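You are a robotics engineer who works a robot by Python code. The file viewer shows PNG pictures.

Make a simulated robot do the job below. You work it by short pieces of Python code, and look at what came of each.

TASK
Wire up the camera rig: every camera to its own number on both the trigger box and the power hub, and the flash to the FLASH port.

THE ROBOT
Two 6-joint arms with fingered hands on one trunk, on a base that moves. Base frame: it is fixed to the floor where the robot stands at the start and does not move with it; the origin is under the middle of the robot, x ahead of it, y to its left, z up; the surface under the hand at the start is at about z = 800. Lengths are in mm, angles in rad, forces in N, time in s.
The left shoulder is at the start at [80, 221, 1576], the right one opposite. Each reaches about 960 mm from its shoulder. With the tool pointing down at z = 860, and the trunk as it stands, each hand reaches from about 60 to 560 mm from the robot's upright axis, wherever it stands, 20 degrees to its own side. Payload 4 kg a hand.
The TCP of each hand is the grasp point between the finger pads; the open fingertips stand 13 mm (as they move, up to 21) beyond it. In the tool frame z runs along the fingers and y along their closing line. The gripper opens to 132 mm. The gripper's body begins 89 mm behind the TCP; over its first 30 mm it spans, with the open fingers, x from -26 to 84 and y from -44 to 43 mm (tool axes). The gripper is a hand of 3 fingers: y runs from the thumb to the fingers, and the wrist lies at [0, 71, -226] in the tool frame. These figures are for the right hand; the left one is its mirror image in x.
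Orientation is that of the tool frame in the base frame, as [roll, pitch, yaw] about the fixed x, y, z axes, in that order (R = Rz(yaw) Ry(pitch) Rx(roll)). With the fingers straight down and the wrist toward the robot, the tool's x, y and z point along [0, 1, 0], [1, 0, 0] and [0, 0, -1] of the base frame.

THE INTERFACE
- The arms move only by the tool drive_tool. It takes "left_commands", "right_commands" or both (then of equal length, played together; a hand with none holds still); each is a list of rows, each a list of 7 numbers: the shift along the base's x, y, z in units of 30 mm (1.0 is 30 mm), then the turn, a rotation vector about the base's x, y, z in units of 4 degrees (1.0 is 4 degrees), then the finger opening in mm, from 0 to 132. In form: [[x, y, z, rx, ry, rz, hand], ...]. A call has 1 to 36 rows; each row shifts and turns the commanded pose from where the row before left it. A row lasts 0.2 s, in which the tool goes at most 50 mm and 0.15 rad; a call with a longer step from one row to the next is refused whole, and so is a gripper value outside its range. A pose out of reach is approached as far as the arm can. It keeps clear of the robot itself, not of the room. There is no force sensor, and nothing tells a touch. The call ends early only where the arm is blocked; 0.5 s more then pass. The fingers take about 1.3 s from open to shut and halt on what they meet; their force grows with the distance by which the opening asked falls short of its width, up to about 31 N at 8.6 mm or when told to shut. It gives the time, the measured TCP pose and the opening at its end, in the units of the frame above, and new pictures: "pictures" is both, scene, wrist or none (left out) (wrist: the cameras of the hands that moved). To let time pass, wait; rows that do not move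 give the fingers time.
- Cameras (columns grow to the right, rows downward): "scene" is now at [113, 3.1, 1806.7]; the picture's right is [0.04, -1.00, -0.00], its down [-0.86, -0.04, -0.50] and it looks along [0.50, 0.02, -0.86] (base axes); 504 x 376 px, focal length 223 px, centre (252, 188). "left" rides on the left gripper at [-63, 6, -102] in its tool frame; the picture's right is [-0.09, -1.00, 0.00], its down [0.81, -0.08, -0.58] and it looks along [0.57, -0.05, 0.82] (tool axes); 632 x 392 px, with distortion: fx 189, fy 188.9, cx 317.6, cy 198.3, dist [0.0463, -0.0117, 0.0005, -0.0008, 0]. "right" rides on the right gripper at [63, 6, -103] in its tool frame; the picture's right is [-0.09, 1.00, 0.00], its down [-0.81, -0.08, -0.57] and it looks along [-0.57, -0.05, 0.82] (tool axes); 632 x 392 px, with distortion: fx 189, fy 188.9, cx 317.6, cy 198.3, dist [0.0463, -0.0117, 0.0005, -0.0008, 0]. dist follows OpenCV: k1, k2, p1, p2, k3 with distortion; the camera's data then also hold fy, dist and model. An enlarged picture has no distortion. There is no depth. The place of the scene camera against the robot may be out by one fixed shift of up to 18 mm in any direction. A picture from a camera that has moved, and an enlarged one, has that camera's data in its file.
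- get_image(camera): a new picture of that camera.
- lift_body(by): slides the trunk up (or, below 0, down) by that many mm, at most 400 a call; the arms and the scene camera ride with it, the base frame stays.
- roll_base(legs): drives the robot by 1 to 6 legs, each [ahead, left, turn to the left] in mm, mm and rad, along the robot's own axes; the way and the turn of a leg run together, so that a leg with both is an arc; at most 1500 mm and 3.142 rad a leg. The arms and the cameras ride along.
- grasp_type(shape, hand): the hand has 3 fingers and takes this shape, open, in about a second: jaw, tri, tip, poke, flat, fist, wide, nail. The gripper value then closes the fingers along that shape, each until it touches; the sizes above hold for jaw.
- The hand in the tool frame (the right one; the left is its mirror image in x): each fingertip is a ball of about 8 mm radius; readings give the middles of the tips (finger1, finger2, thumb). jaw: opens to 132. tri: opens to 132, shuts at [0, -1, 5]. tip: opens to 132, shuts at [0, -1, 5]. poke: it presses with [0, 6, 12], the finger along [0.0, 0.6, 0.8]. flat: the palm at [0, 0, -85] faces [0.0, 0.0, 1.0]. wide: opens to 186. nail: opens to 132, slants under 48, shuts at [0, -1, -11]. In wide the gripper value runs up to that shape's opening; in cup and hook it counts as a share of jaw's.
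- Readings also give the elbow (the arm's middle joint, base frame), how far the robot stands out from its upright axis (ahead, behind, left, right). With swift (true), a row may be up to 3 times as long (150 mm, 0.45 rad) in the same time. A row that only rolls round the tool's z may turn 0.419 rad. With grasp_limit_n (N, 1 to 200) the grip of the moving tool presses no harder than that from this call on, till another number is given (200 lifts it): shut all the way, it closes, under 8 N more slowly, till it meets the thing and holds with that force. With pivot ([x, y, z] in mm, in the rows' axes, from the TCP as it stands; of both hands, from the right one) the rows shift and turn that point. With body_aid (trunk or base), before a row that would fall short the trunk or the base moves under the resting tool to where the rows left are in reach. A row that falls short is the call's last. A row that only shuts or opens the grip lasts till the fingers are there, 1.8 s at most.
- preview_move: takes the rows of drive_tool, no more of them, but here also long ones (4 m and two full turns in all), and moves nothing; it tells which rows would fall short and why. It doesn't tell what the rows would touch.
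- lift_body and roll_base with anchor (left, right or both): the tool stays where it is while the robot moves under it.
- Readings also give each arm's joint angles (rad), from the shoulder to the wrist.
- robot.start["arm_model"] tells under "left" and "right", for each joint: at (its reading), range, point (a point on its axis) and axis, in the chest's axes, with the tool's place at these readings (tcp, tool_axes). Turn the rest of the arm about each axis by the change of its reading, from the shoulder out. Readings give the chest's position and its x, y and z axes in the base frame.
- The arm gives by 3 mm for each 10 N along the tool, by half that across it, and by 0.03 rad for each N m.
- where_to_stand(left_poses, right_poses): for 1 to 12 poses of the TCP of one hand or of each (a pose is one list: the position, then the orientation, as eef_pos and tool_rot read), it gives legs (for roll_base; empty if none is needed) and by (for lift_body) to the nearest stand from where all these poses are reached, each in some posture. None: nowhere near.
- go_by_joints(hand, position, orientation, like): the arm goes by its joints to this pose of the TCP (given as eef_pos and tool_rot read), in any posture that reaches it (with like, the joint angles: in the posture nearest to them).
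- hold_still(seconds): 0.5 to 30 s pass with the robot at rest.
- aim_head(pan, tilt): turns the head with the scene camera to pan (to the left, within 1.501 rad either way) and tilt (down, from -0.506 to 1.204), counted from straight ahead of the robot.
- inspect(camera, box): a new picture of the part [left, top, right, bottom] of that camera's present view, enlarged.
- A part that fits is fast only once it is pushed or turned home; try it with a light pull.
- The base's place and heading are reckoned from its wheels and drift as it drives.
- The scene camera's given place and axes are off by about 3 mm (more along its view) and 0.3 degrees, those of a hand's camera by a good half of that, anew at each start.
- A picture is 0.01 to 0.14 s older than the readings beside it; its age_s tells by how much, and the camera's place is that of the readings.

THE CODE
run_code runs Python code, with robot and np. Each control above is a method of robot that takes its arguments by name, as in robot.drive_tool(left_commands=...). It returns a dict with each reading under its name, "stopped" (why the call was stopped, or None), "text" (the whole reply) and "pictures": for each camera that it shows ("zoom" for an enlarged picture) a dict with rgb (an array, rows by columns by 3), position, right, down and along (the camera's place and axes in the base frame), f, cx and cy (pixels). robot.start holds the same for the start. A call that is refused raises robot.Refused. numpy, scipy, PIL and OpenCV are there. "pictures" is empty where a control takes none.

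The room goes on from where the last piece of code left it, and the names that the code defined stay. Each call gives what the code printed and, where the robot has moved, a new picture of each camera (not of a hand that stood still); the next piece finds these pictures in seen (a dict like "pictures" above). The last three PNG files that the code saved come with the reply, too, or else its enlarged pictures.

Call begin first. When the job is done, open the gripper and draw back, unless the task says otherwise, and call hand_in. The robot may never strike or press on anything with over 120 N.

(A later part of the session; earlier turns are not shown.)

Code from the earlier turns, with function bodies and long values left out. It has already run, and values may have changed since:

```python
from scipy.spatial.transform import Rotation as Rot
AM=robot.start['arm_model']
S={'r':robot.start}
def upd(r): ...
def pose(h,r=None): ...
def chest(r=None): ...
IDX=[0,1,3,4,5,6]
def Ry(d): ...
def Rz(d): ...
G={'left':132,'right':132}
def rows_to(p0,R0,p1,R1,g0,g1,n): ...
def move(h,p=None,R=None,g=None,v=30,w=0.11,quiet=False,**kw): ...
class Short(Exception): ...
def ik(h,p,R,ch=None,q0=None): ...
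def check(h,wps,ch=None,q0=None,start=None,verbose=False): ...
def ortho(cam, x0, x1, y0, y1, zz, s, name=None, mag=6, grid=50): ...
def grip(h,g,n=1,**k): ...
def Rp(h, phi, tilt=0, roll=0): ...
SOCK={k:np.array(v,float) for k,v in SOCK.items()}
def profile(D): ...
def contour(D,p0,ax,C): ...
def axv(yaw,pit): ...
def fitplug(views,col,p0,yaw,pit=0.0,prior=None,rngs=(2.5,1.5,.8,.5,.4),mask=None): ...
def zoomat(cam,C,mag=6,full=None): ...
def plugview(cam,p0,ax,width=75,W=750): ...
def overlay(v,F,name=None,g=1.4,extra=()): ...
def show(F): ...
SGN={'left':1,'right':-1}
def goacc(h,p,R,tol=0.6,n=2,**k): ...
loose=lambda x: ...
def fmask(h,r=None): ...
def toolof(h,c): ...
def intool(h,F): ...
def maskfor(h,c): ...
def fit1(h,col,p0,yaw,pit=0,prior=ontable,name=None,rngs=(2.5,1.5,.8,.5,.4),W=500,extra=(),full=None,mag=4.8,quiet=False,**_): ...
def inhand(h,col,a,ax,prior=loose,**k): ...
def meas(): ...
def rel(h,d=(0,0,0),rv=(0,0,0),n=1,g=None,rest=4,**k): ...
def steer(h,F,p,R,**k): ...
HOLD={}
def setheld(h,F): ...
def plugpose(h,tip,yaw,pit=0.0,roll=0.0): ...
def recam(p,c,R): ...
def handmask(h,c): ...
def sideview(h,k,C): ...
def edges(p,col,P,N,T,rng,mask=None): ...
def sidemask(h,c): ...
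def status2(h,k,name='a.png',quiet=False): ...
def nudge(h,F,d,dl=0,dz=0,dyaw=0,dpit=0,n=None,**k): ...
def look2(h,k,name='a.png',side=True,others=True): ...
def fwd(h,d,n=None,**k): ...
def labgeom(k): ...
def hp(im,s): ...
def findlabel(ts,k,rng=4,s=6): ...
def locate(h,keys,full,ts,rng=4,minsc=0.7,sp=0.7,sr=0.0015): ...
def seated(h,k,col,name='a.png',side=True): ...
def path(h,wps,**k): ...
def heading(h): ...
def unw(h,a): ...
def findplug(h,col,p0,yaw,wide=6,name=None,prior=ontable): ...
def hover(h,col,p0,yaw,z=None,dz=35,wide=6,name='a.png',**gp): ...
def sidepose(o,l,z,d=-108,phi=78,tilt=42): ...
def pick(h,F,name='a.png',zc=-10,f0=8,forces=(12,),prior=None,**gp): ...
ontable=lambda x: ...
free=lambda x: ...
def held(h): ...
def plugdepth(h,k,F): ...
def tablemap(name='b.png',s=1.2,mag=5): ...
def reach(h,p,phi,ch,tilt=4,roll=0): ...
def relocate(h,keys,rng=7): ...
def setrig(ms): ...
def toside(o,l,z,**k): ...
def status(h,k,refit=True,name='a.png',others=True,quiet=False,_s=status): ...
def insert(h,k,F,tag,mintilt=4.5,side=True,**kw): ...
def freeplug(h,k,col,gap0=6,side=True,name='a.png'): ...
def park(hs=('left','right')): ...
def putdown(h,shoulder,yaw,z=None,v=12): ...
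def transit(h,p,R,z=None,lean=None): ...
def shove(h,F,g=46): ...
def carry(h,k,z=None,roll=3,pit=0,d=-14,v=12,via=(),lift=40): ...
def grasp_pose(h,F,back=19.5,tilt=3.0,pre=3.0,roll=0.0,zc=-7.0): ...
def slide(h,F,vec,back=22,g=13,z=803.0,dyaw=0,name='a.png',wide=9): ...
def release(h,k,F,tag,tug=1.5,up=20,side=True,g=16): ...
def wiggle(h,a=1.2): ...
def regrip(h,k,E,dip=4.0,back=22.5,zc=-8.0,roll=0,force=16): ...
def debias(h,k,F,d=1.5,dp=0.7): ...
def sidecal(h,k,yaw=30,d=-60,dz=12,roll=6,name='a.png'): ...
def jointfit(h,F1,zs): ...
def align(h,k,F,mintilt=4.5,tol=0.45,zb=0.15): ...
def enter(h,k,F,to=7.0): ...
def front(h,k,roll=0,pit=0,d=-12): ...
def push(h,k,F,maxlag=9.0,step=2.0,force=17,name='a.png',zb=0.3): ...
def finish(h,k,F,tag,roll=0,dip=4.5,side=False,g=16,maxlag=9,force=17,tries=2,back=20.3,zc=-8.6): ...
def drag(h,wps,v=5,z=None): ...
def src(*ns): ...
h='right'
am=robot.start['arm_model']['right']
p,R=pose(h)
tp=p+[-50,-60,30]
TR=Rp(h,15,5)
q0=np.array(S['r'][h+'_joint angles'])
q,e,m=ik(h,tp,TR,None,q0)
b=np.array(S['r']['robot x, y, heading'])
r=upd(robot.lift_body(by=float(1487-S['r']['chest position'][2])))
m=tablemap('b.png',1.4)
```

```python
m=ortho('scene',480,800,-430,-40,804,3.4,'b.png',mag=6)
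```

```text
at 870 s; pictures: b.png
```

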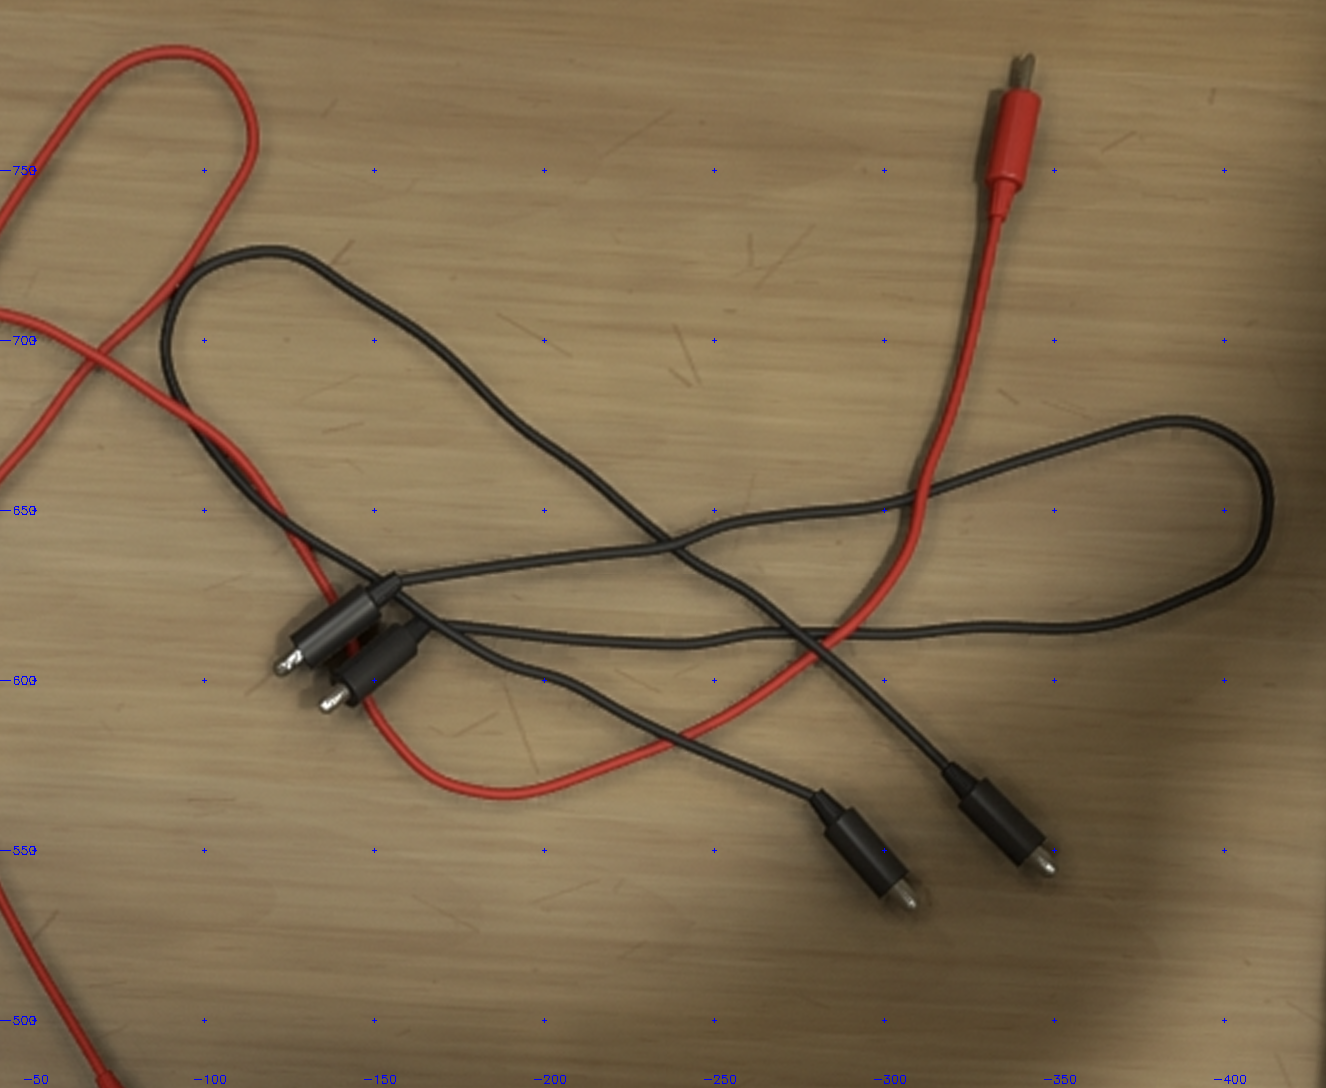

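```python
m=ortho('scene',500,800,140,500,804,3.6,'b.png',mag=6)
```

```text
at 870 s; pictures: b.png
```

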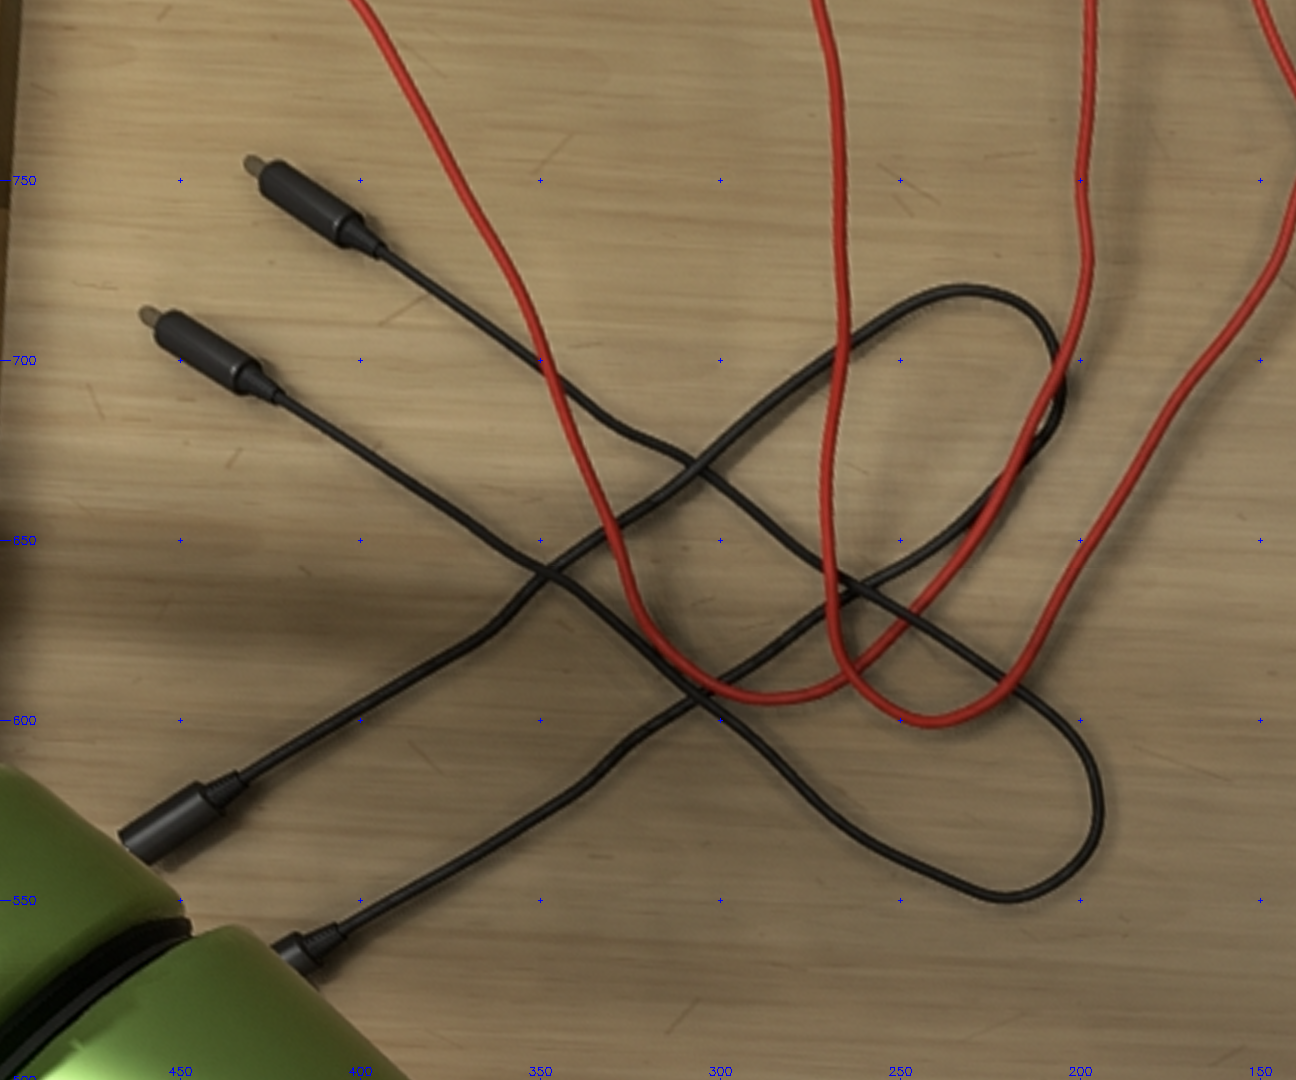

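```python
h='left'
p,R=grasp_pose(h,dict(p=np.array([758.2,63.8,805.85]),yaw=64,x=[0,0,0,np.radians(64),0]))
w=transit(h,p+[0,0,35],R,None); print(check(h,w,verbose=True))
c=check(h,w+[(p,R),(np.array([745,110,811]),Rp(h,80,3)),(np.array([745,160,811]),Rp(h,90,3))],verbose=True); print(c)
```

```text
[ 700.83  274.13 1002.4 ] [ 0.23 -0.16  0.    2.07 -0.6  -1.48 -1.08] 0.0 0.5
[ 750.27   46.35 1002.4 ] [-0.29  0.13  0.    1.84 -0.38 -2.1  -0.26] 0.0 -0.1
[750.27  46.35 833.86] [-0.22  0.53  0.    0.78 -0.24 -1.97 -0.28] 0.0 0.04
{'q': array([-0.22,  0.53,  0.  ,  0.78, -0.24, -1.97, -0.28]), 'marg': np.float64(-0.109), 'err': np.float64(0.0), 'minw': np.float64(1.28)}
[ 700.83  274.13 1002.4 ] [ 0.23 -0.16  0.    2.07 -0.6  -1.48 -1.08] 0.0 0.5
[ 750.27   46.35 1002.4 ] [-0.29  0.13  0.    1.84 -0.38 -2.1  -0.26] 0.0 -0.1
[750.27  46.35 833.86] [-0.22  0.53  0.    0.78 -0.24 -1.97 -0.28] 0.0 0.04
[750.27  46.35 798.86] [-0.22  0.63  0.    0.48 -0.22 -1.78 -0.23] 0.0 0.23
[745. 110. 811.] [-0.06  0.54  0.    0.67 -0.12 -1.91 -0.09] 0.0 0.1
[745. 160. 811.] [ 0.05  0.56  0.    0.65 -0.08 -1.91 -0.03] 0.0 0.1
{'q': array([ 0.05,  0.56,  0.  ,  0.65, -0.08, -1.91, -0.03]), 'marg': np.float64(-0.109), 'err': np.float64(0.0), 'minw': np.float64(1.28)}
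at 870 s; pictures: none, as the robot has not moved
```

```python
G[h]=24
w=[(np.array([680,260,960]),Rp(h,25,15)),(np.array([720,110,900]),Ry(-14)@Rp(h,55,3)),(p+[0,0,60],Ry(-6)@R),(p+[0,0,30],R)]
print(check(h,w,verbose=True))
path(h,w); rel(h)
F=findplug(h,'red',[758.2,63.8],64,6,'a.png')
```

```text
[680. 260. 960.] [ 0.13  0.01  0.    1.85 -0.76 -1.79 -1.37] 0.0 0.22
[720. 110. 900.] [-0.14  0.16  0.    1.54 -0.41 -2.05 -0.52] 0.0 -0.05
[750.27  46.35 858.86] [-0.23  0.4   0.    1.07 -0.26 -2.03 -0.28] 0.0 -0.03
[750.27  46.35 828.86] [-0.22  0.53  0.    0.75 -0.24 -1.95 -0.27] 0.0 0.06
{'q': array([-0.22,  0.53,  0.  ,  0.75, -0.24, -1.95, -0.27]), 'marg': np.float64(-0.056), 'err': np.float64(0.0), 'minw': np.float64(1.29)}
path bad {'q': array([-0.22,  0.53,  0.  ,  0.75, -0.24, -1.95, -0.27]), 'marg': np.float64(-0.056), 'err': np.float64(0.0), 'minw': np.float64(1.29)}
[680. 260. 960.] [ 0.13  0.01  0.    1.85 -0.76 -1.79 -1.37] 0.0 0.22
[720. 110. 900.] [-0.14  0.16  0.    1.54 -0.41 -2.05 -0.52] 0.0 -0.05
[750.27  46.35 858.86] [-0.23  0.4   0.    1.07 -0.26 -2.03 -0.28] 0.0 -0.03
[750.27  46.35 828.86] [-0.22  0.53  0.    0.75 -0.24 -1.95 -0.27] 0.0 0.06
Traceback (most recent call last):
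  File "code119", line 4, in <module>
    path(h,w); rel(h)
    ~~~~^^^^^
  File "code50", line 4, in path
    if c['err']>1 or c['marg']<0.02: print('path bad',c); check(h,wps,verbose=True); raise Short()
                                                                                     ^^^^^^^^^^^^^
Short
at 870 s; pictures: none, as the robot has not moved
```

```python
w=[(np.array([680,260,960]),Rp(h,25,15)),(np.array([720,110,900]),Ry(-24)@Rp(h,55,3)),(p+[0,0,60],Ry(-13)@R),(p+[0,0,28],R)]
print(check(h,w,verbose=True))
path(h,w); rel(h)
F=findplug(h,'red',[758.2,63.8],64,6,'a.png')
```

```text
[680. 260. 960.] [ 0.13  0.01  0.    1.85 -0.76 -1.79 -1.37] 0.0 0.22
[720. 110. 900.] [-0.15  0.05  0.    1.66 -0.41 -1.91 -0.44] 0.0 0.1
[750.27  46.35 858.86] [-0.24  0.31  0.    1.21 -0.27 -1.97 -0.25] 0.0 0.03
[750.27  46.35 826.86] [-0.22  0.54  0.    0.74 -0.23 -1.94 -0.27] 0.0 0.07
{'q': array([-0.22,  0.54,  0.  ,  0.74, -0.23, -1.94, -0.27]), 'marg': np.float64(0.03), 'err': np.float64(0.0), 'minw': np.float64(1.29)}
red shoulder [759.54  65.39 805.99] yaw 64.0 pit 0.1 n 207/214 sd [0.04 0.06 0.09] {0: (50, 0.04), 1: (48, 0.1), 2: (54, 0.03), 3: (11, -0.02), 4: (4, 0.2), 5: (18, 0.02), 6: (22, 0.07)}
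at 879 s; pictures: scene, left, a.png
```

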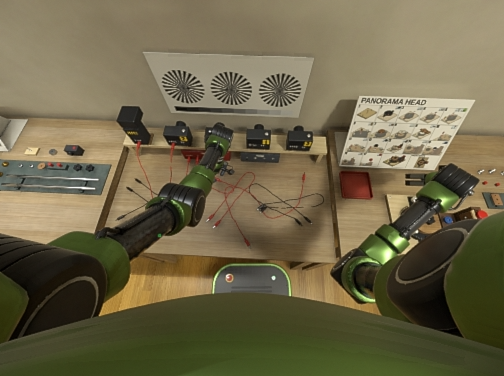

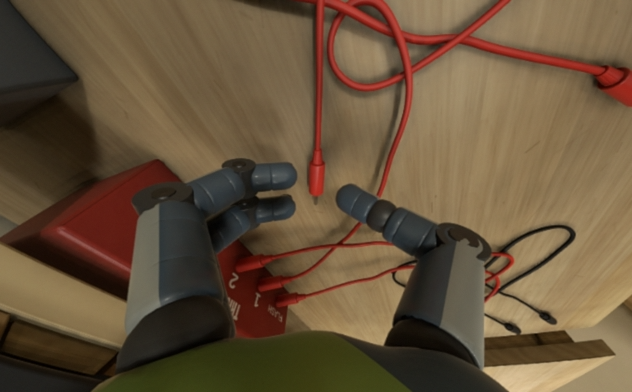

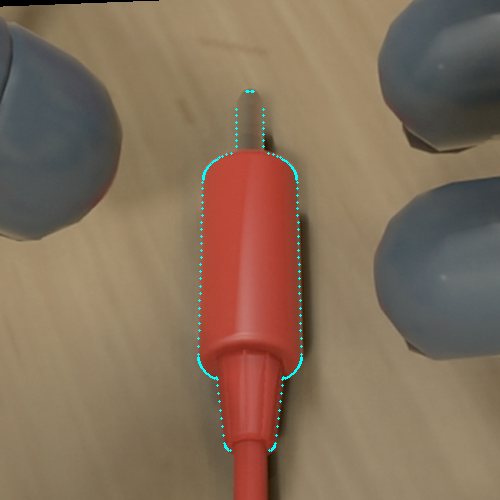

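```python
F=pick(h,F)
drag(h,[(760,80,70),(762,115,78),(762,150,82)],z=812)
H=HOLD[h]; Fb=inhand(h,'red',H['a'],H['axt'])
m=ortho('scene',480,880,-430,200,804,2.0,'b.png',mag=5)
```

```text
above [18.87 -1.86 -1.5 ] [759.32  66.27 804.93] 185
down [19.37 -2.69 -5.74] 181 zmid -6.9
gaps [8.3, 7.5, 5.7]
  in tool [19.82 -2.2  -5.77] yaw -5.3 dip 2.3 tip [32.86 -3.4  -5.25] n 101 | world [758.75  65.12 813.92] 66.1 0.9
  zmid -6.5
gaps [5.6, 5.6, 5.6] [763.1 148.7 810. ]
  in tool [19.86 -2.13 -5.71] yaw -5.0 dip 2.3 tip [32.9  -3.26 -5.19] n 102 | world [760.7  167.77 817.74] 87.0 0.9
at 895 s; pictures: scene, left, a.png, b.png
```

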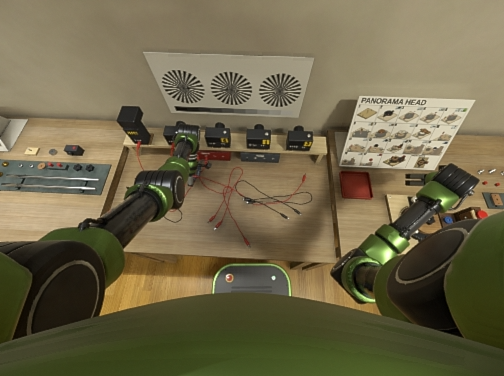

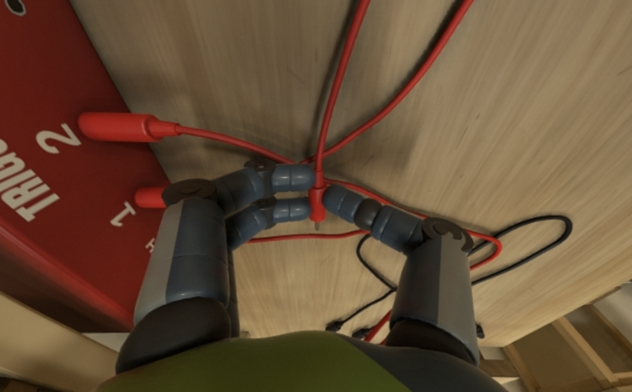

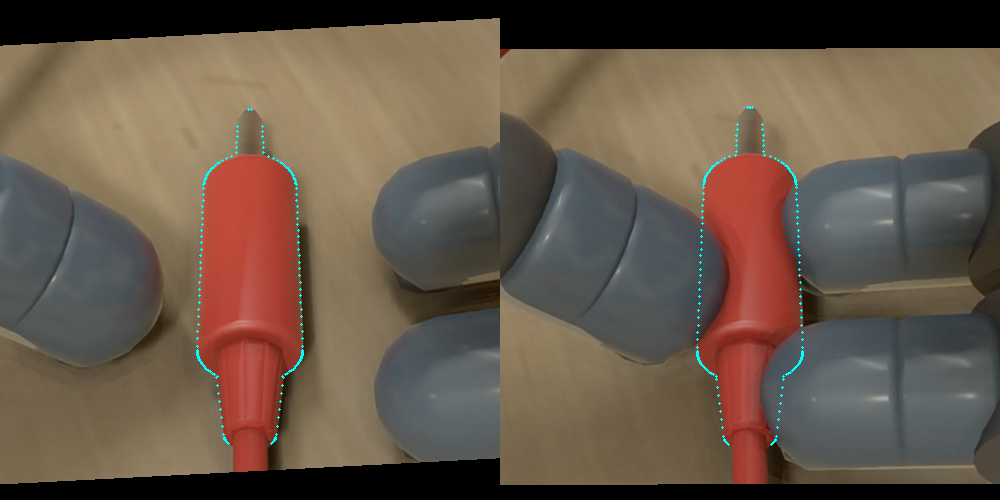

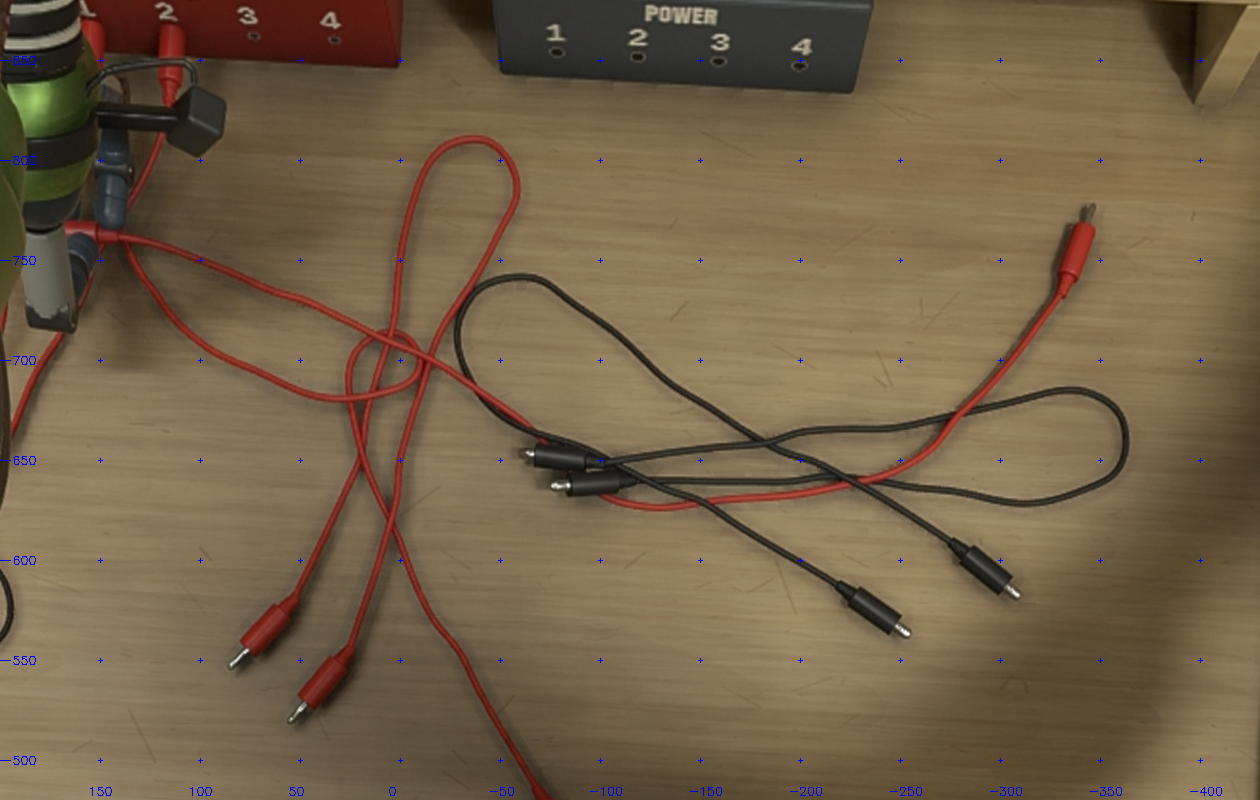

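```python
drag(h,[(758,120,60),(760,92,35),(768,75,10)],z=816,v=7)
carry(h,'T3',lift=0,roll=3)
toside('right',SOCK['T3'][1]-290,900)
F=sidecal(h,'T3')
```

```text
gaps [5.6, 5.6, 5.6] [767.7  75.  816.9]
gaps [5.6, 5.6, 5.6]
  in tool [19.54 -2.33 -5.91] yaw -5.6 dip 2.6 tip [32.56 -3.62 -5.31] n 92 | world [784.25  60.09 835.94] -33.3 -0.5
  depth corr [ 0.7   1.66 -0.33]
T3 tip(d,l,z) [-58.69 -14.4   12.86] yaw -29.5 pit 0.9 n 95 side 79 | mono [-59.1  -14.12  13.25] -0.5 | slip [ 0.48 -0.07  0.8 ] rings T3 T4 t3 t4 t1 tf 15
hold [20.02 -2.4  -5.11] dip 1.2
at 919 s; pictures: scene, right, left, a.png
```

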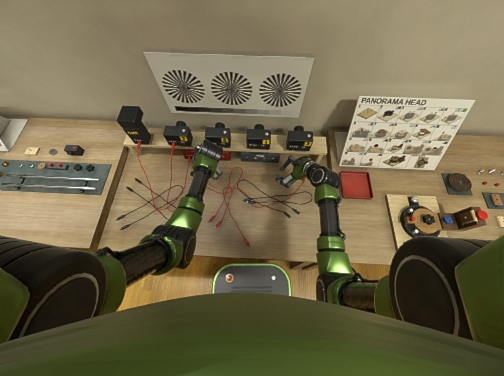

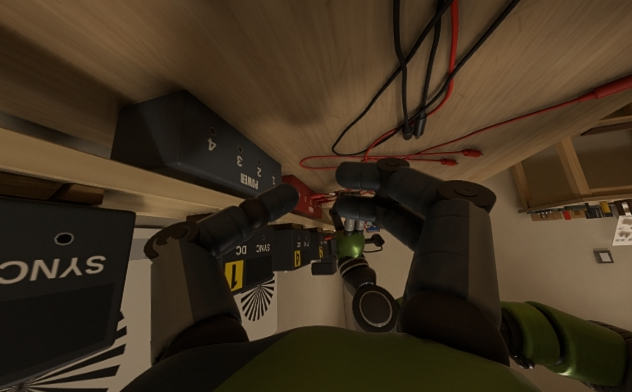

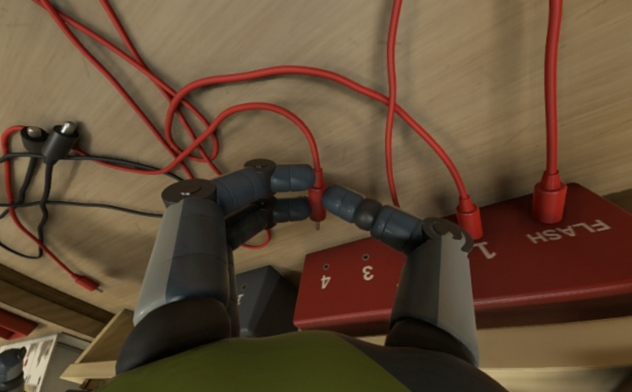

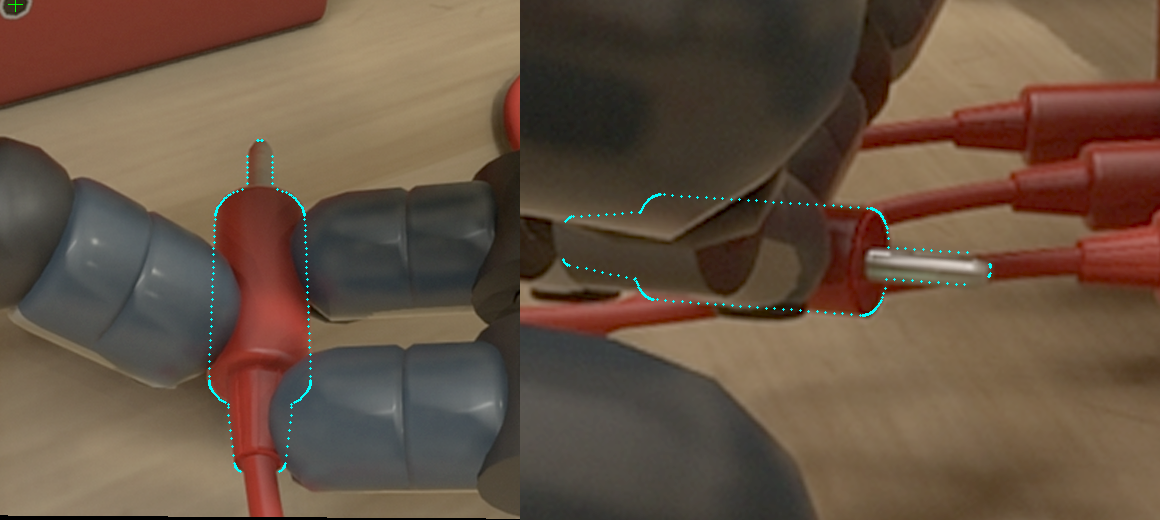

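```python
k='T3'
F=front(h,k); F=align(h,k,F,mintilt=2.5); F=enter(h,k,F,to=7.5)
```

```text
T3 [-11.4   -0.29   0.68] y-0.1 p-0.1 8
dip 1.2, plug pitch 1.3
T3 [-2.    0.63 -0.31] y-0.1 p1.3 8
T3 [-1.83  0.28 -0.32] y-0.1 p1.3 8
T3 [-1.66  0.01 -0.29] y-0.1 p1.3 8
T3 [ 2.79 -0.37  0.44] y-0.1 p1.3 6
T3 [7.3  0.18 0.52] y-0.2 p1.2 3
plug depth 2.6, 7.0 n 85
at 930 s; pictures: scene, left, a.png
```

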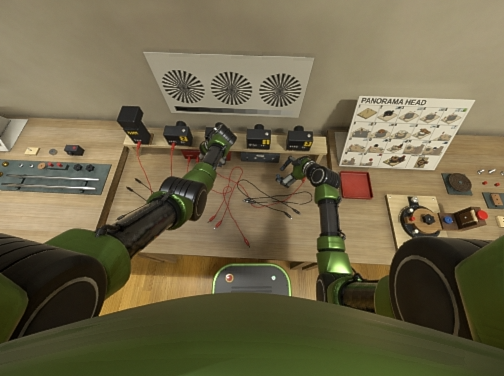

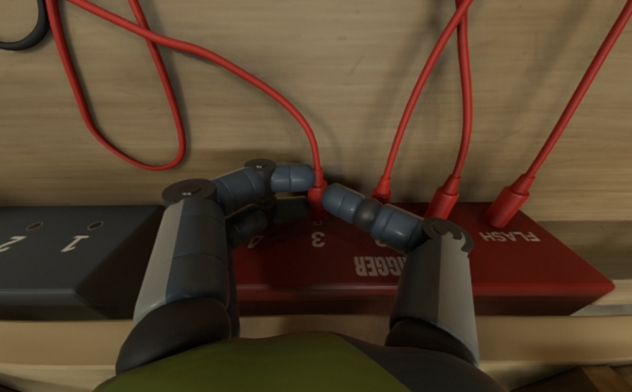

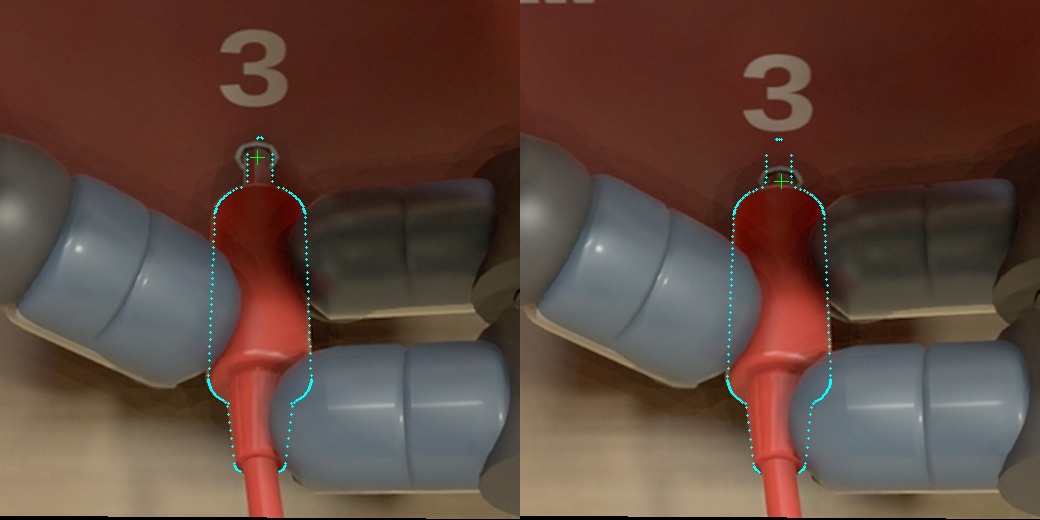

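```python
E=finish(h,k,F,'E')
```

```text
plug [-6.93 -0.08  0.88] yaw 1.0 pit -1.0 n 172
hold [20.53 -1.93 -6.53] gap 6.6
T3 [ 6.13 -0.23 -0.05] y-0.1 p-0.0 4
cmd 8.1 hand [ 6.43 -0.12 -0.17] gap 6.8 yaw 2.5 n 80 grip 6.1
cmd 10.1 hand [ 6.78  0.24 -0.72] gap 7.0 yaw 2.0 n 80 grip 6.4
cmd 12.1 hand [ 7.43  0.77 -0.53] gap 6.6 yaw 1.2 n 84 grip 6.4
cmd 14.1 hand [ 9.01  1.27 -0.25] gap 5.7 yaw 0.6 n 79 grip 6.4
cmd 16.1 hand [ 9.81  1.16 -0.36] gap 5.7 yaw 0.9 n 78 grip 6.7
cmd 18.1 hand [14.85  1.13  1.13] gap 0.1 yaw 0.8 n 76 grip 6.4
home
after light pull, hand [14.15  1.46  1.61]
T3 shoulder [0.43 0.23 0.27] yaw -0.7 pit 2.2 n 168 t3 t2 t4
at 956 s; pictures: scene, left, a.png
```

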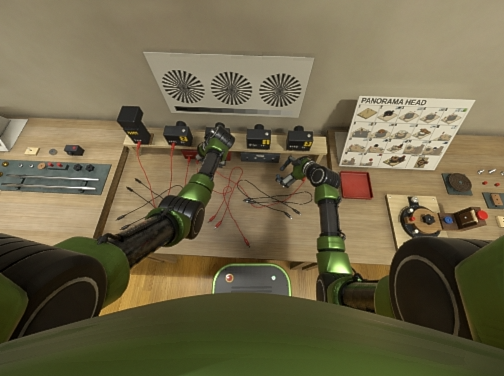

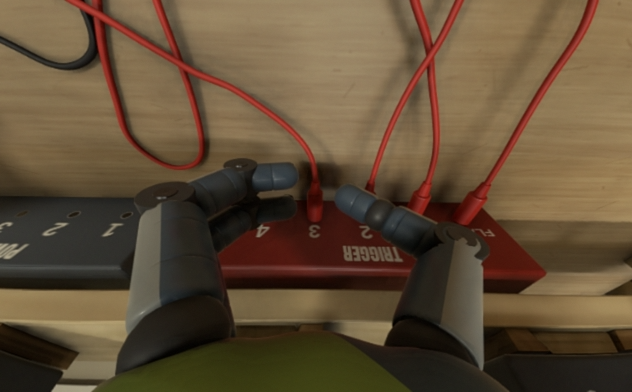

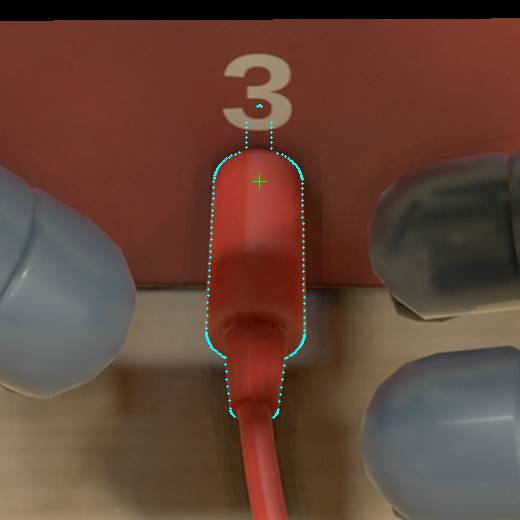

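```python
park(('left',))
m=ortho('scene',430,870,-160,200,804,2.8,'b.png',mag=6)
```

```text
at 963 s; pictures: scene, left, b.png
```

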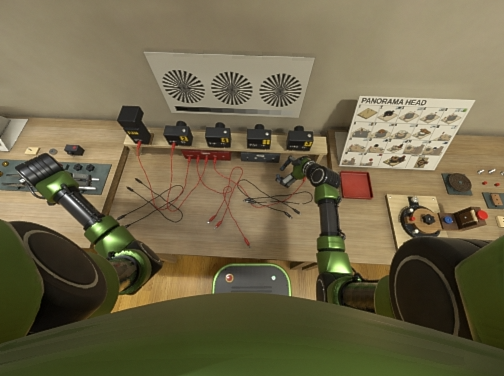

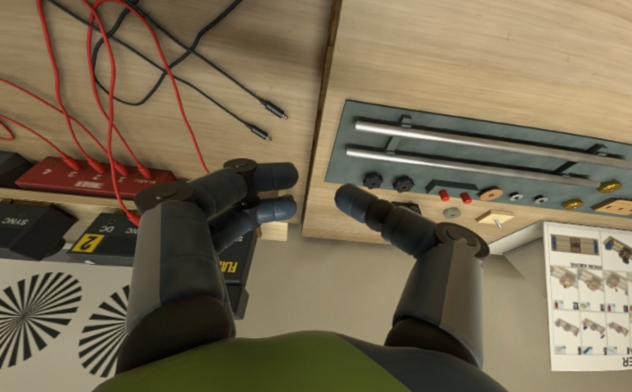

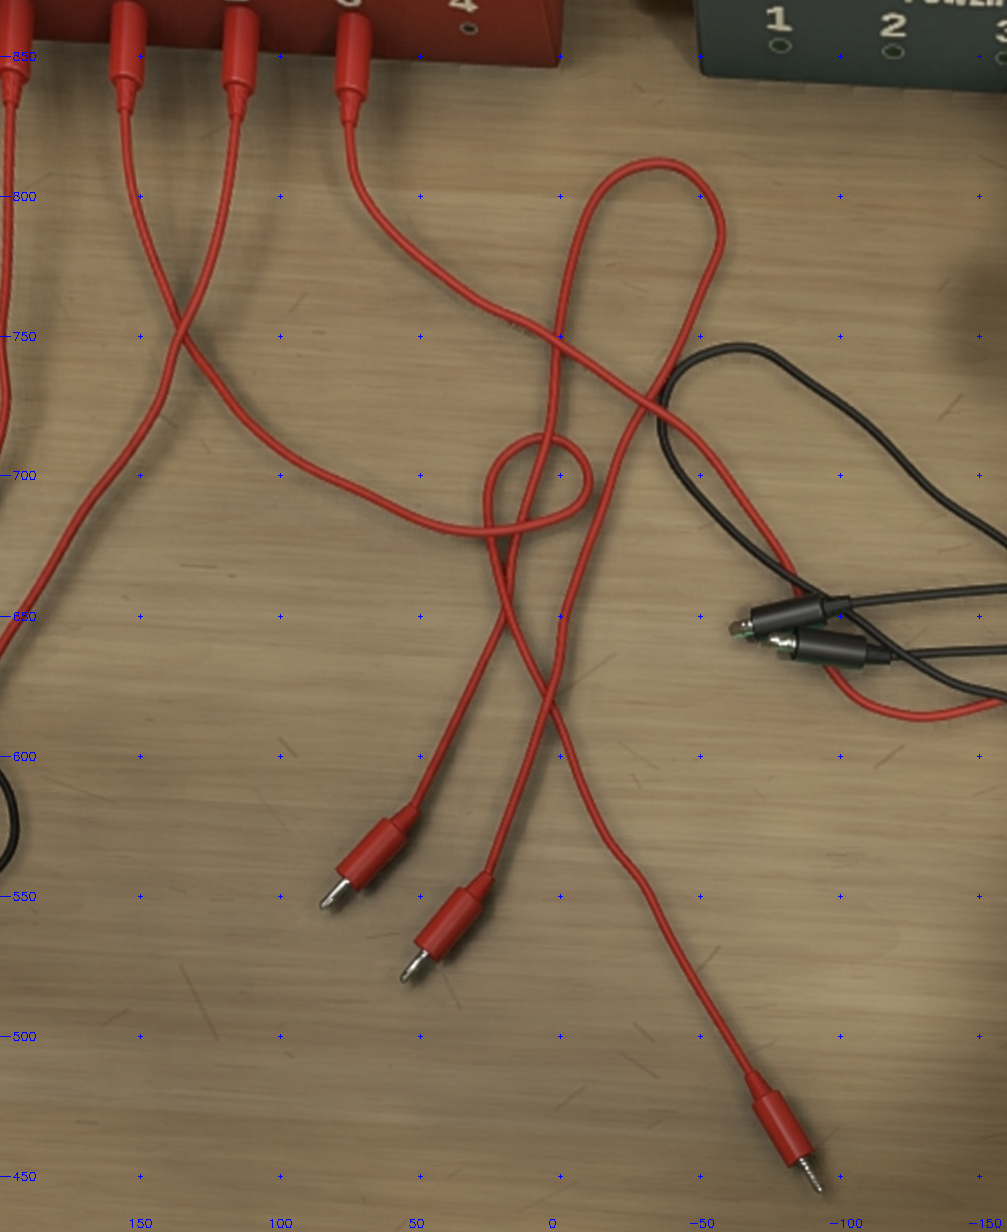

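```python
h='left'
F=hover(h,'red',[555,72],138,dz=35,wide=9)
p,R=grasp_pose(h,F)
def bestlean(h,pts,start=None,q0=None,tilt=3,leans=(0,6,12,18,24),show=True):
    """pts: (x,y,z,heading). choose the least forward lean that leaves joint margin"""
    w=[]; st=start or pose(h); q=q0
    for x,y,z,hd in pts:
        best=None
        for lam in leans:
            u=(np.array([x,y,z],float),Ry(-lam)@Rp(h,hd,tilt)); c=check(h,[u],start=st,q0=q); m=c['marg'] if c['err']<1 and c['q'][3]>0.25 else -9
            if best is None or m>best[0]+0.005: best=(m,u,c,lam)
            qe=c['q']
            if m>0.06: best=(m,u,c,lam); break
        if show: print((x,y,z,hd),'lean',best[3],'marg',best[0],best[2]['q'])
        w.append(best[1]); st=best[1]; q=best[2]['q']
    return w
w=bestlean(h,[(*p[:2],811,138),(520,95,811,145),(475,120,811,150),(520,160,825,130),(590,185,835,105),(670,175,835,75),(735,125,835,45),(768,50,830,10)])
```

```text
path bad {'q': array([-0.06, -0.07,  0.  ,  1.59,  0.52, -2.  ,  0.97]), 'marg': np.float64(-0.149), 'err': np.float64(0.0), 'minw': np.float64(1.24)}
[ 628.32  392.59 1000.4 ] [ 0.67 -0.23  0.    2.1  -0.39 -1.24 -1.35] 0.0 0.47
[ 608.74  281.58 1000.4 ] [ 0.36 -0.26  0.    2.22 -0.4  -1.86 -0.7 ] 0.0 0.15
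[ 589.16  170.57 1000.4 ] [ 0.14 -0.28  0.    2.29  0.02 -2.16  0.1 ] 0.0 -0.15
[ 569.59   59.56 1000.4 ] [-0.09 -0.4   0.    2.35  0.46 -1.88  0.93] 0.0 0.13
[569.59  59.56 833.86] [-0.06 -0.07  0.    1.59  0.52 -2.    0.97] 0.0 0.01
Traceback (most recent call last):
  File "code126", line 2, in <module>
    F=hover(h,'red',[555,72],138,dz=35,wide=9)
  File "code50", line 44, in hover
    path(h,transit(h,p+[0,0,dz],R,z)); rel(h)
    ~~~~^^^^^^^^^^^^^^^^^^^^^^^^^^^^^
  File "code50", line 4, in path
    if c['err']>1 or c['marg']<0.02: print('path bad',c); check(h,wps,verbose=True); raise Short()
                                                                                     ^^^^^^^^^^^^^
Short
at 963 s; pictures: none, as the robot has not moved
```

```python
def leanR(h,p,lam,ch=None):
    cp,cR=ch or chest(); s=cp+cR@np.array([74,220*SGN[h],0]); a=np.degrees(np.arctan2(p[1]-s[1],p[0]-s[0])); return Rz(a)@Ry(-lam)@Rz(-a)
def lp(h,pts,start=None,q0=None,ch=None,tilt=3,leans=(0,4,8,12,16,20,25,30),show=True,want=0.06):
    """pts: (x,y,z,heading[,tilt]); least outward lean that leaves joint margin at each point"""
    w=[]; st=start or pose(h); q=np.array(q0 if q0 is not None else S['r'][h+'_joint angles'],float); out=[]
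    for pt in pts:
        x,y,z,hd=pt[:4]; t=pt[4] if len(pt)>4 else tilt; best=None; p=np.array([x,y,z],float)
        for lam in leans:
            u=(p,leanR(h,p,lam,ch)@Rp(h,hd,t)); c=check(h,[u],ch=ch,start=st,q0=q); qe=c['q']; rg=np.array(AM[h]['range'])
            me=min(np.minimum(qe-rg[:,0],rg[:,1]-qe)[IDX].min(),qe[3]-0.2); m=min(me,c['marg']+0.035) if c['err']<1 else -9
            if best is None or m>best[0]+0.005: best=(m,u,c,lam)
            if m>want: best=(m,u,c,lam); break
        out.append('%d/%.2f/e%.1f'%(best[3],best[0],best[2]['q'][3])); w.append(best[1]); st=best[1]; q=best[2]['q']
    if show: print('lean/marg/elbow',' '.join(out))
    return w
def chz(dz=0,dx=0,dy=0): cp,cR=chest(); return cp+[dx,dy,dz],cR
pts=[(610,330,950,45),(590,180,900,95),(570,60,835,135),(570,60,799,135),(520,95,811,145),(475,120,811,150),(520,160,825,130),(590,185,835,105),(670,175,835,75),(735,125,835,45),(768,50,830,10),(835,24,815,-4)]
for dz in (0,30,60,90):
    w=lp(h,pts,ch=chz(dz))
```

```text
lean/marg/elbow 8/0.10/e1.9 30/0.03/e2.0 8/0.06/e1.7 0/0.10/e1.5 0/0.09/e1.7 0/0.08/e1.8 12/0.06/e1.8 20/0.10/e1.7 16/0.09/e1.5 0/0.09/e1.0 0/0.16/e1.0 4/0.33/e0.5
lean/marg/elbow 0/0.07/e1.7 30/0.04/e1.9 0/0.08/e1.5 0/0.16/e1.3 0/0.16/e1.5 0/0.16/e1.6 8/0.08/e1.7 16/0.11/e1.6 8/0.07/e1.3 0/0.12/e0.9 0/0.26/e0.8 12/0.33/e0.5
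lean/marg/elbow 0/0.14/e1.6 25/0.09/e1.8 0/0.13/e1.4 0/0.25/e1.2 0/0.24/e1.4 0/0.24/e1.5 4/0.10/e1.5 8/0.08/e1.4 0/0.10/e1.0 0/0.17/e0.7 0/0.32/e0.5 20/0.18/e0.4
lean/marg/elbow 0/0.21/e1.5 16/0.09/e1.6 0/0.12/e1.2 0/0.34/e1.1 0/0.33/e1.3 0/0.32/e1.4 0/0.14/e1.3 0/0.08/e1.1 0/0.13/e0.8 4/0.30/e0.6 8/0.32/e0.5 0/-9.00/e0.0
at 963 s; pictures: none, as the robot has not moved
```

```python
def trunk(z,**k):
    d=z-S['r']['chest position'][2]
    if abs(d)>4:
        r=upd(robot.lift_body(by=float(d),**k))
        if r['stopped']: print(r['stopped'])
    print('chest',S['r']['chest position'])
trunk(1550)
G[h]=20
p,R=grasp_pose(h,dict(p=np.array([555,72,805.85]),yaw=138,x=[0,0,0,np.radians(138),0]))
w=lp(h,[(610,330,980,45),(590,180,900,95),(*p[:2],835,135)]); path(h,w); rel(h)
F=findplug(h,'red',[555,72],138,9,'a.png')
```

```text
chest [202.6, -98.0, 1548.8]
lean/marg/elbow 0/0.07/e1.7 30/0.07/e1.8 0/0.15/e1.4
red shoulder [556.81  71.93 805.65] yaw 136.6 pit -0.1 n 187/220 sd [0.05 0.05 0.09] {0: (50, -0.03), 1: (29, -0.16), 2: (56, -0.03), 3: (12, -0.06), 4: (0, -0.33), 5: (18, -0.04), 6: (22, -0.02)}
at 972 s; pictures: scene, right, left, a.png
```

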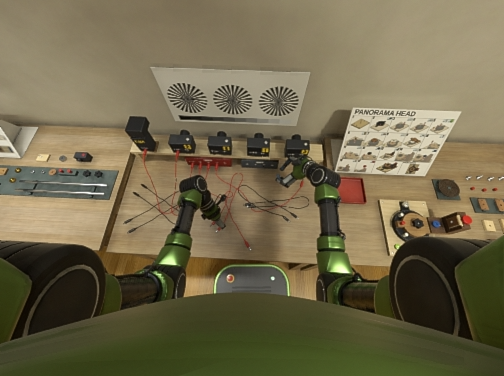

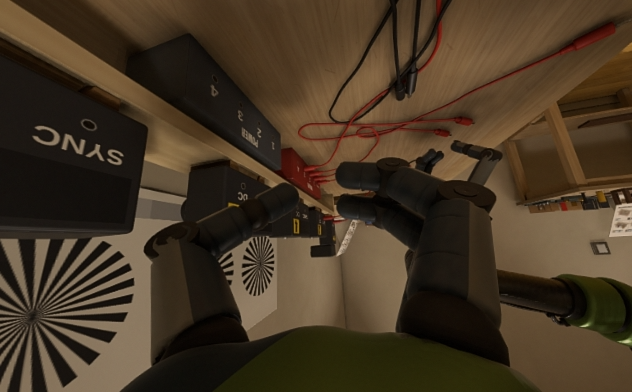

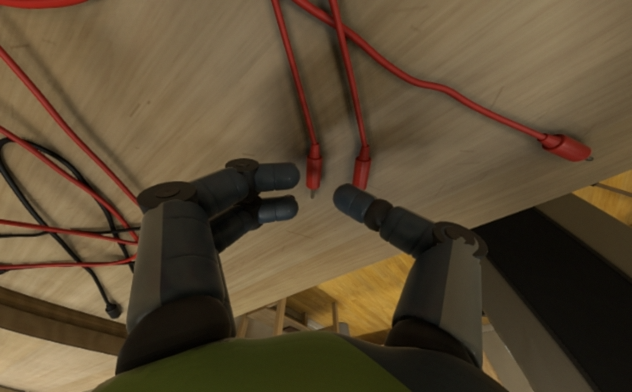

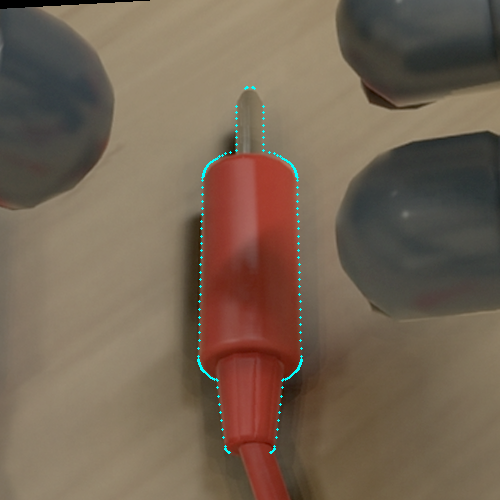

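```python
grip(h,18,2)
F=pick(h,F)
def run(h,w,v=6,wv=0.06):
    gs=[]; c=check(h,w); assert c['err']<1 and c['marg']>0.015,c
    for u in w:
        move(h,*u,v=v,w=wv,quiet=True); gs.append(S['r'][h+'_finger_gap'])
        if gs[-1]<3.0: print('LOST',gs,pose(h)[0]); raise Short()
    rel(h); print('gaps',gs,pose(h)[0])
run(h,lp(h,[(545,72,811,145),(510,90,811,150),(470,110,811,152)]),v=5)
H=HOLD[h]; Fb=inhand(h,'red',H['a'],H['axt'])
m=ortho('scene',430,880,-300,250,804,1.8,'b.png',mag=5)
```

```text
above [19.78 -2.14 -0.18] [556.78  73.37 805.17] 188
down [19.97 -1.42 -6.48] 182 zmid -7.5
gaps [7.1, 5.9, 6.0]
  in tool [20.72 -1.74 -6.15] yaw -6.4 dip 1.9 tip [33.73 -3.2  -5.71] n 101 | world [555.12  74.38 815.3 ] 139.8 0.7
  zmid -6.8
lean/marg/elbow 0/0.27/e1.4 0/0.28/e1.5 0/0.26/e1.6
gaps [6.0, 6.0, 6.0] [469.3 108.9 810.9]
  in tool [20.61 -1.66 -6.2 ] yaw -6.2 dip 2.1 tip [33.62 -3.06 -5.73] n 98 | world [449.27 116.75 819.98] 158.1 0.7
at 991 s; pictures: scene, left, a.png, b.png
```

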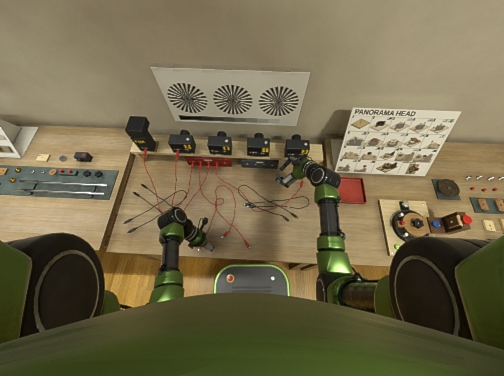

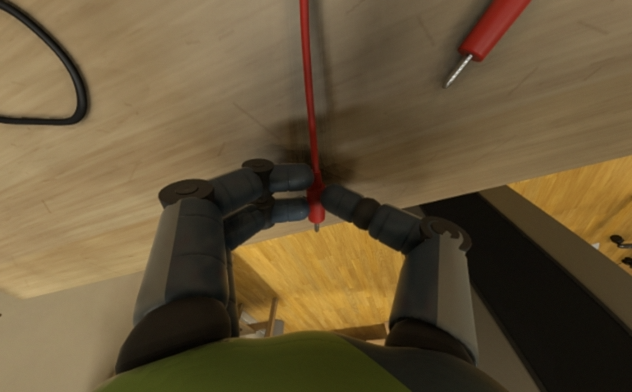

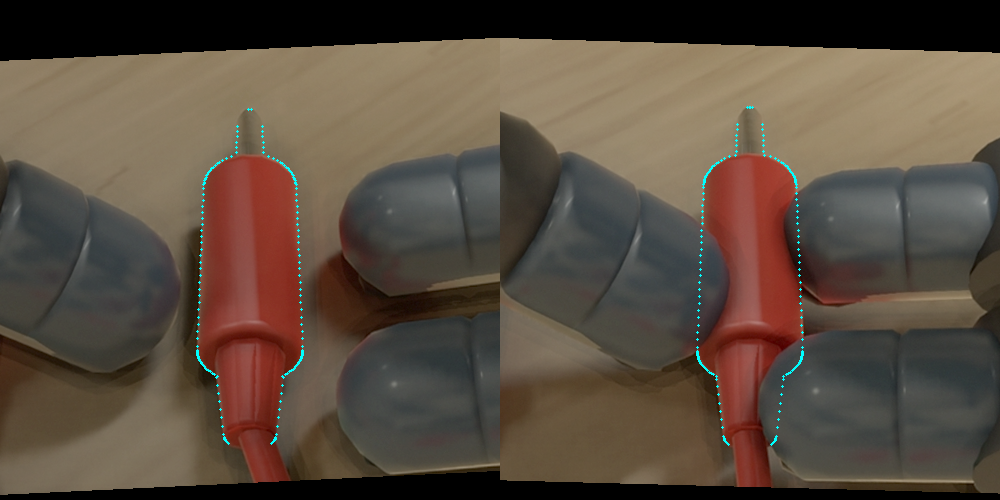

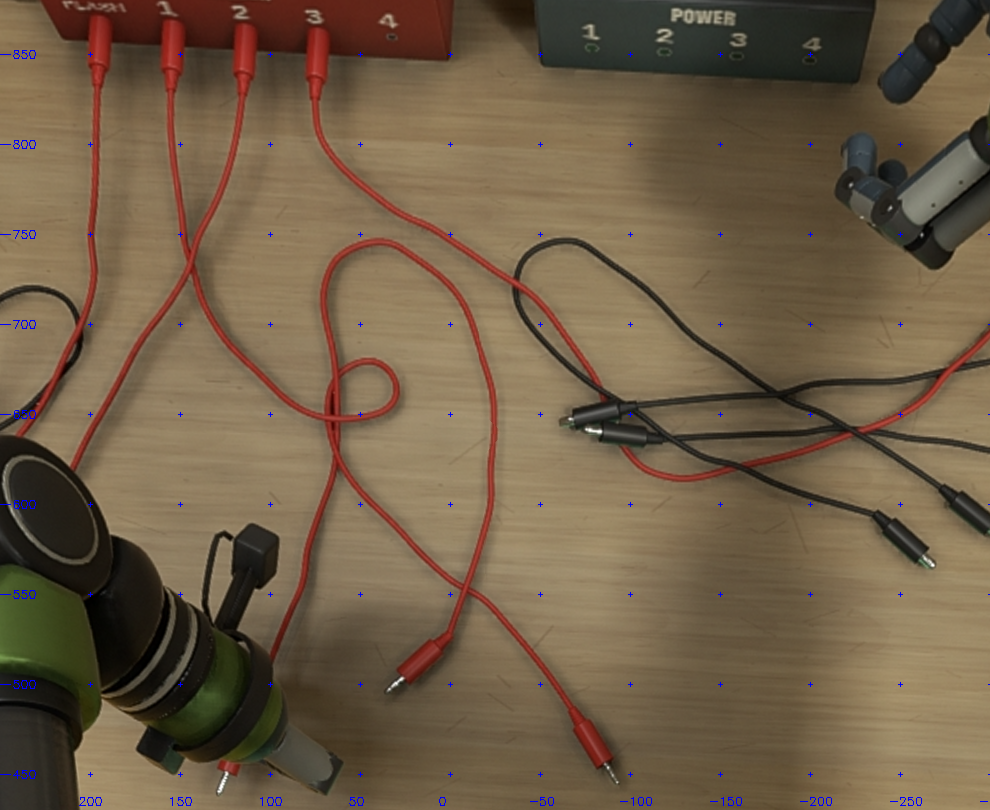

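```python
run(h,lp(h,[(485,165,815,140),(530,215,818,122),(610,245,822,98),(690,225,824,72),(750,170,826,48),(772,100,828,22),(775,45,828,3)]),v=7)
H=HOLD[h]; Fb=inhand(h,'red',H['a'],H['axt'])
trunk(1490,anchor='left'); print(pose(h)[0],S['r'][h+'_finger_gap'],pose('right')[0])
m=ortho('scene',430,880,-300,300,804,1.8,'b.png',mag=5)
```

```text
lean/marg/elbow 0/0.10/e1.5 4/0.07/e1.4 0/0.06/e1.1 0/0.12/e0.8 0/0.22/e0.4 0/0.24/e0.4 0/0.34/e0.5
gaps [6.0, 5.6, 5.6, 5.6, 5.6, 5.6, 5.6] [772.9  43.2 827.5]
  in tool [20.69 -1.52 -5.9 ] yaw -5.6 dip 2.1 tip [33.72 -2.8  -5.41] n 96 | world [793.41  45.96 834.67] 8.2 1.3
chest [203.4, -98.9, 1492.5]
[773.1  42.7 827.1] 5.6 [ 728.2 -219.6  901.4]
at 1018 s; pictures: scene, right, left, b.png
```

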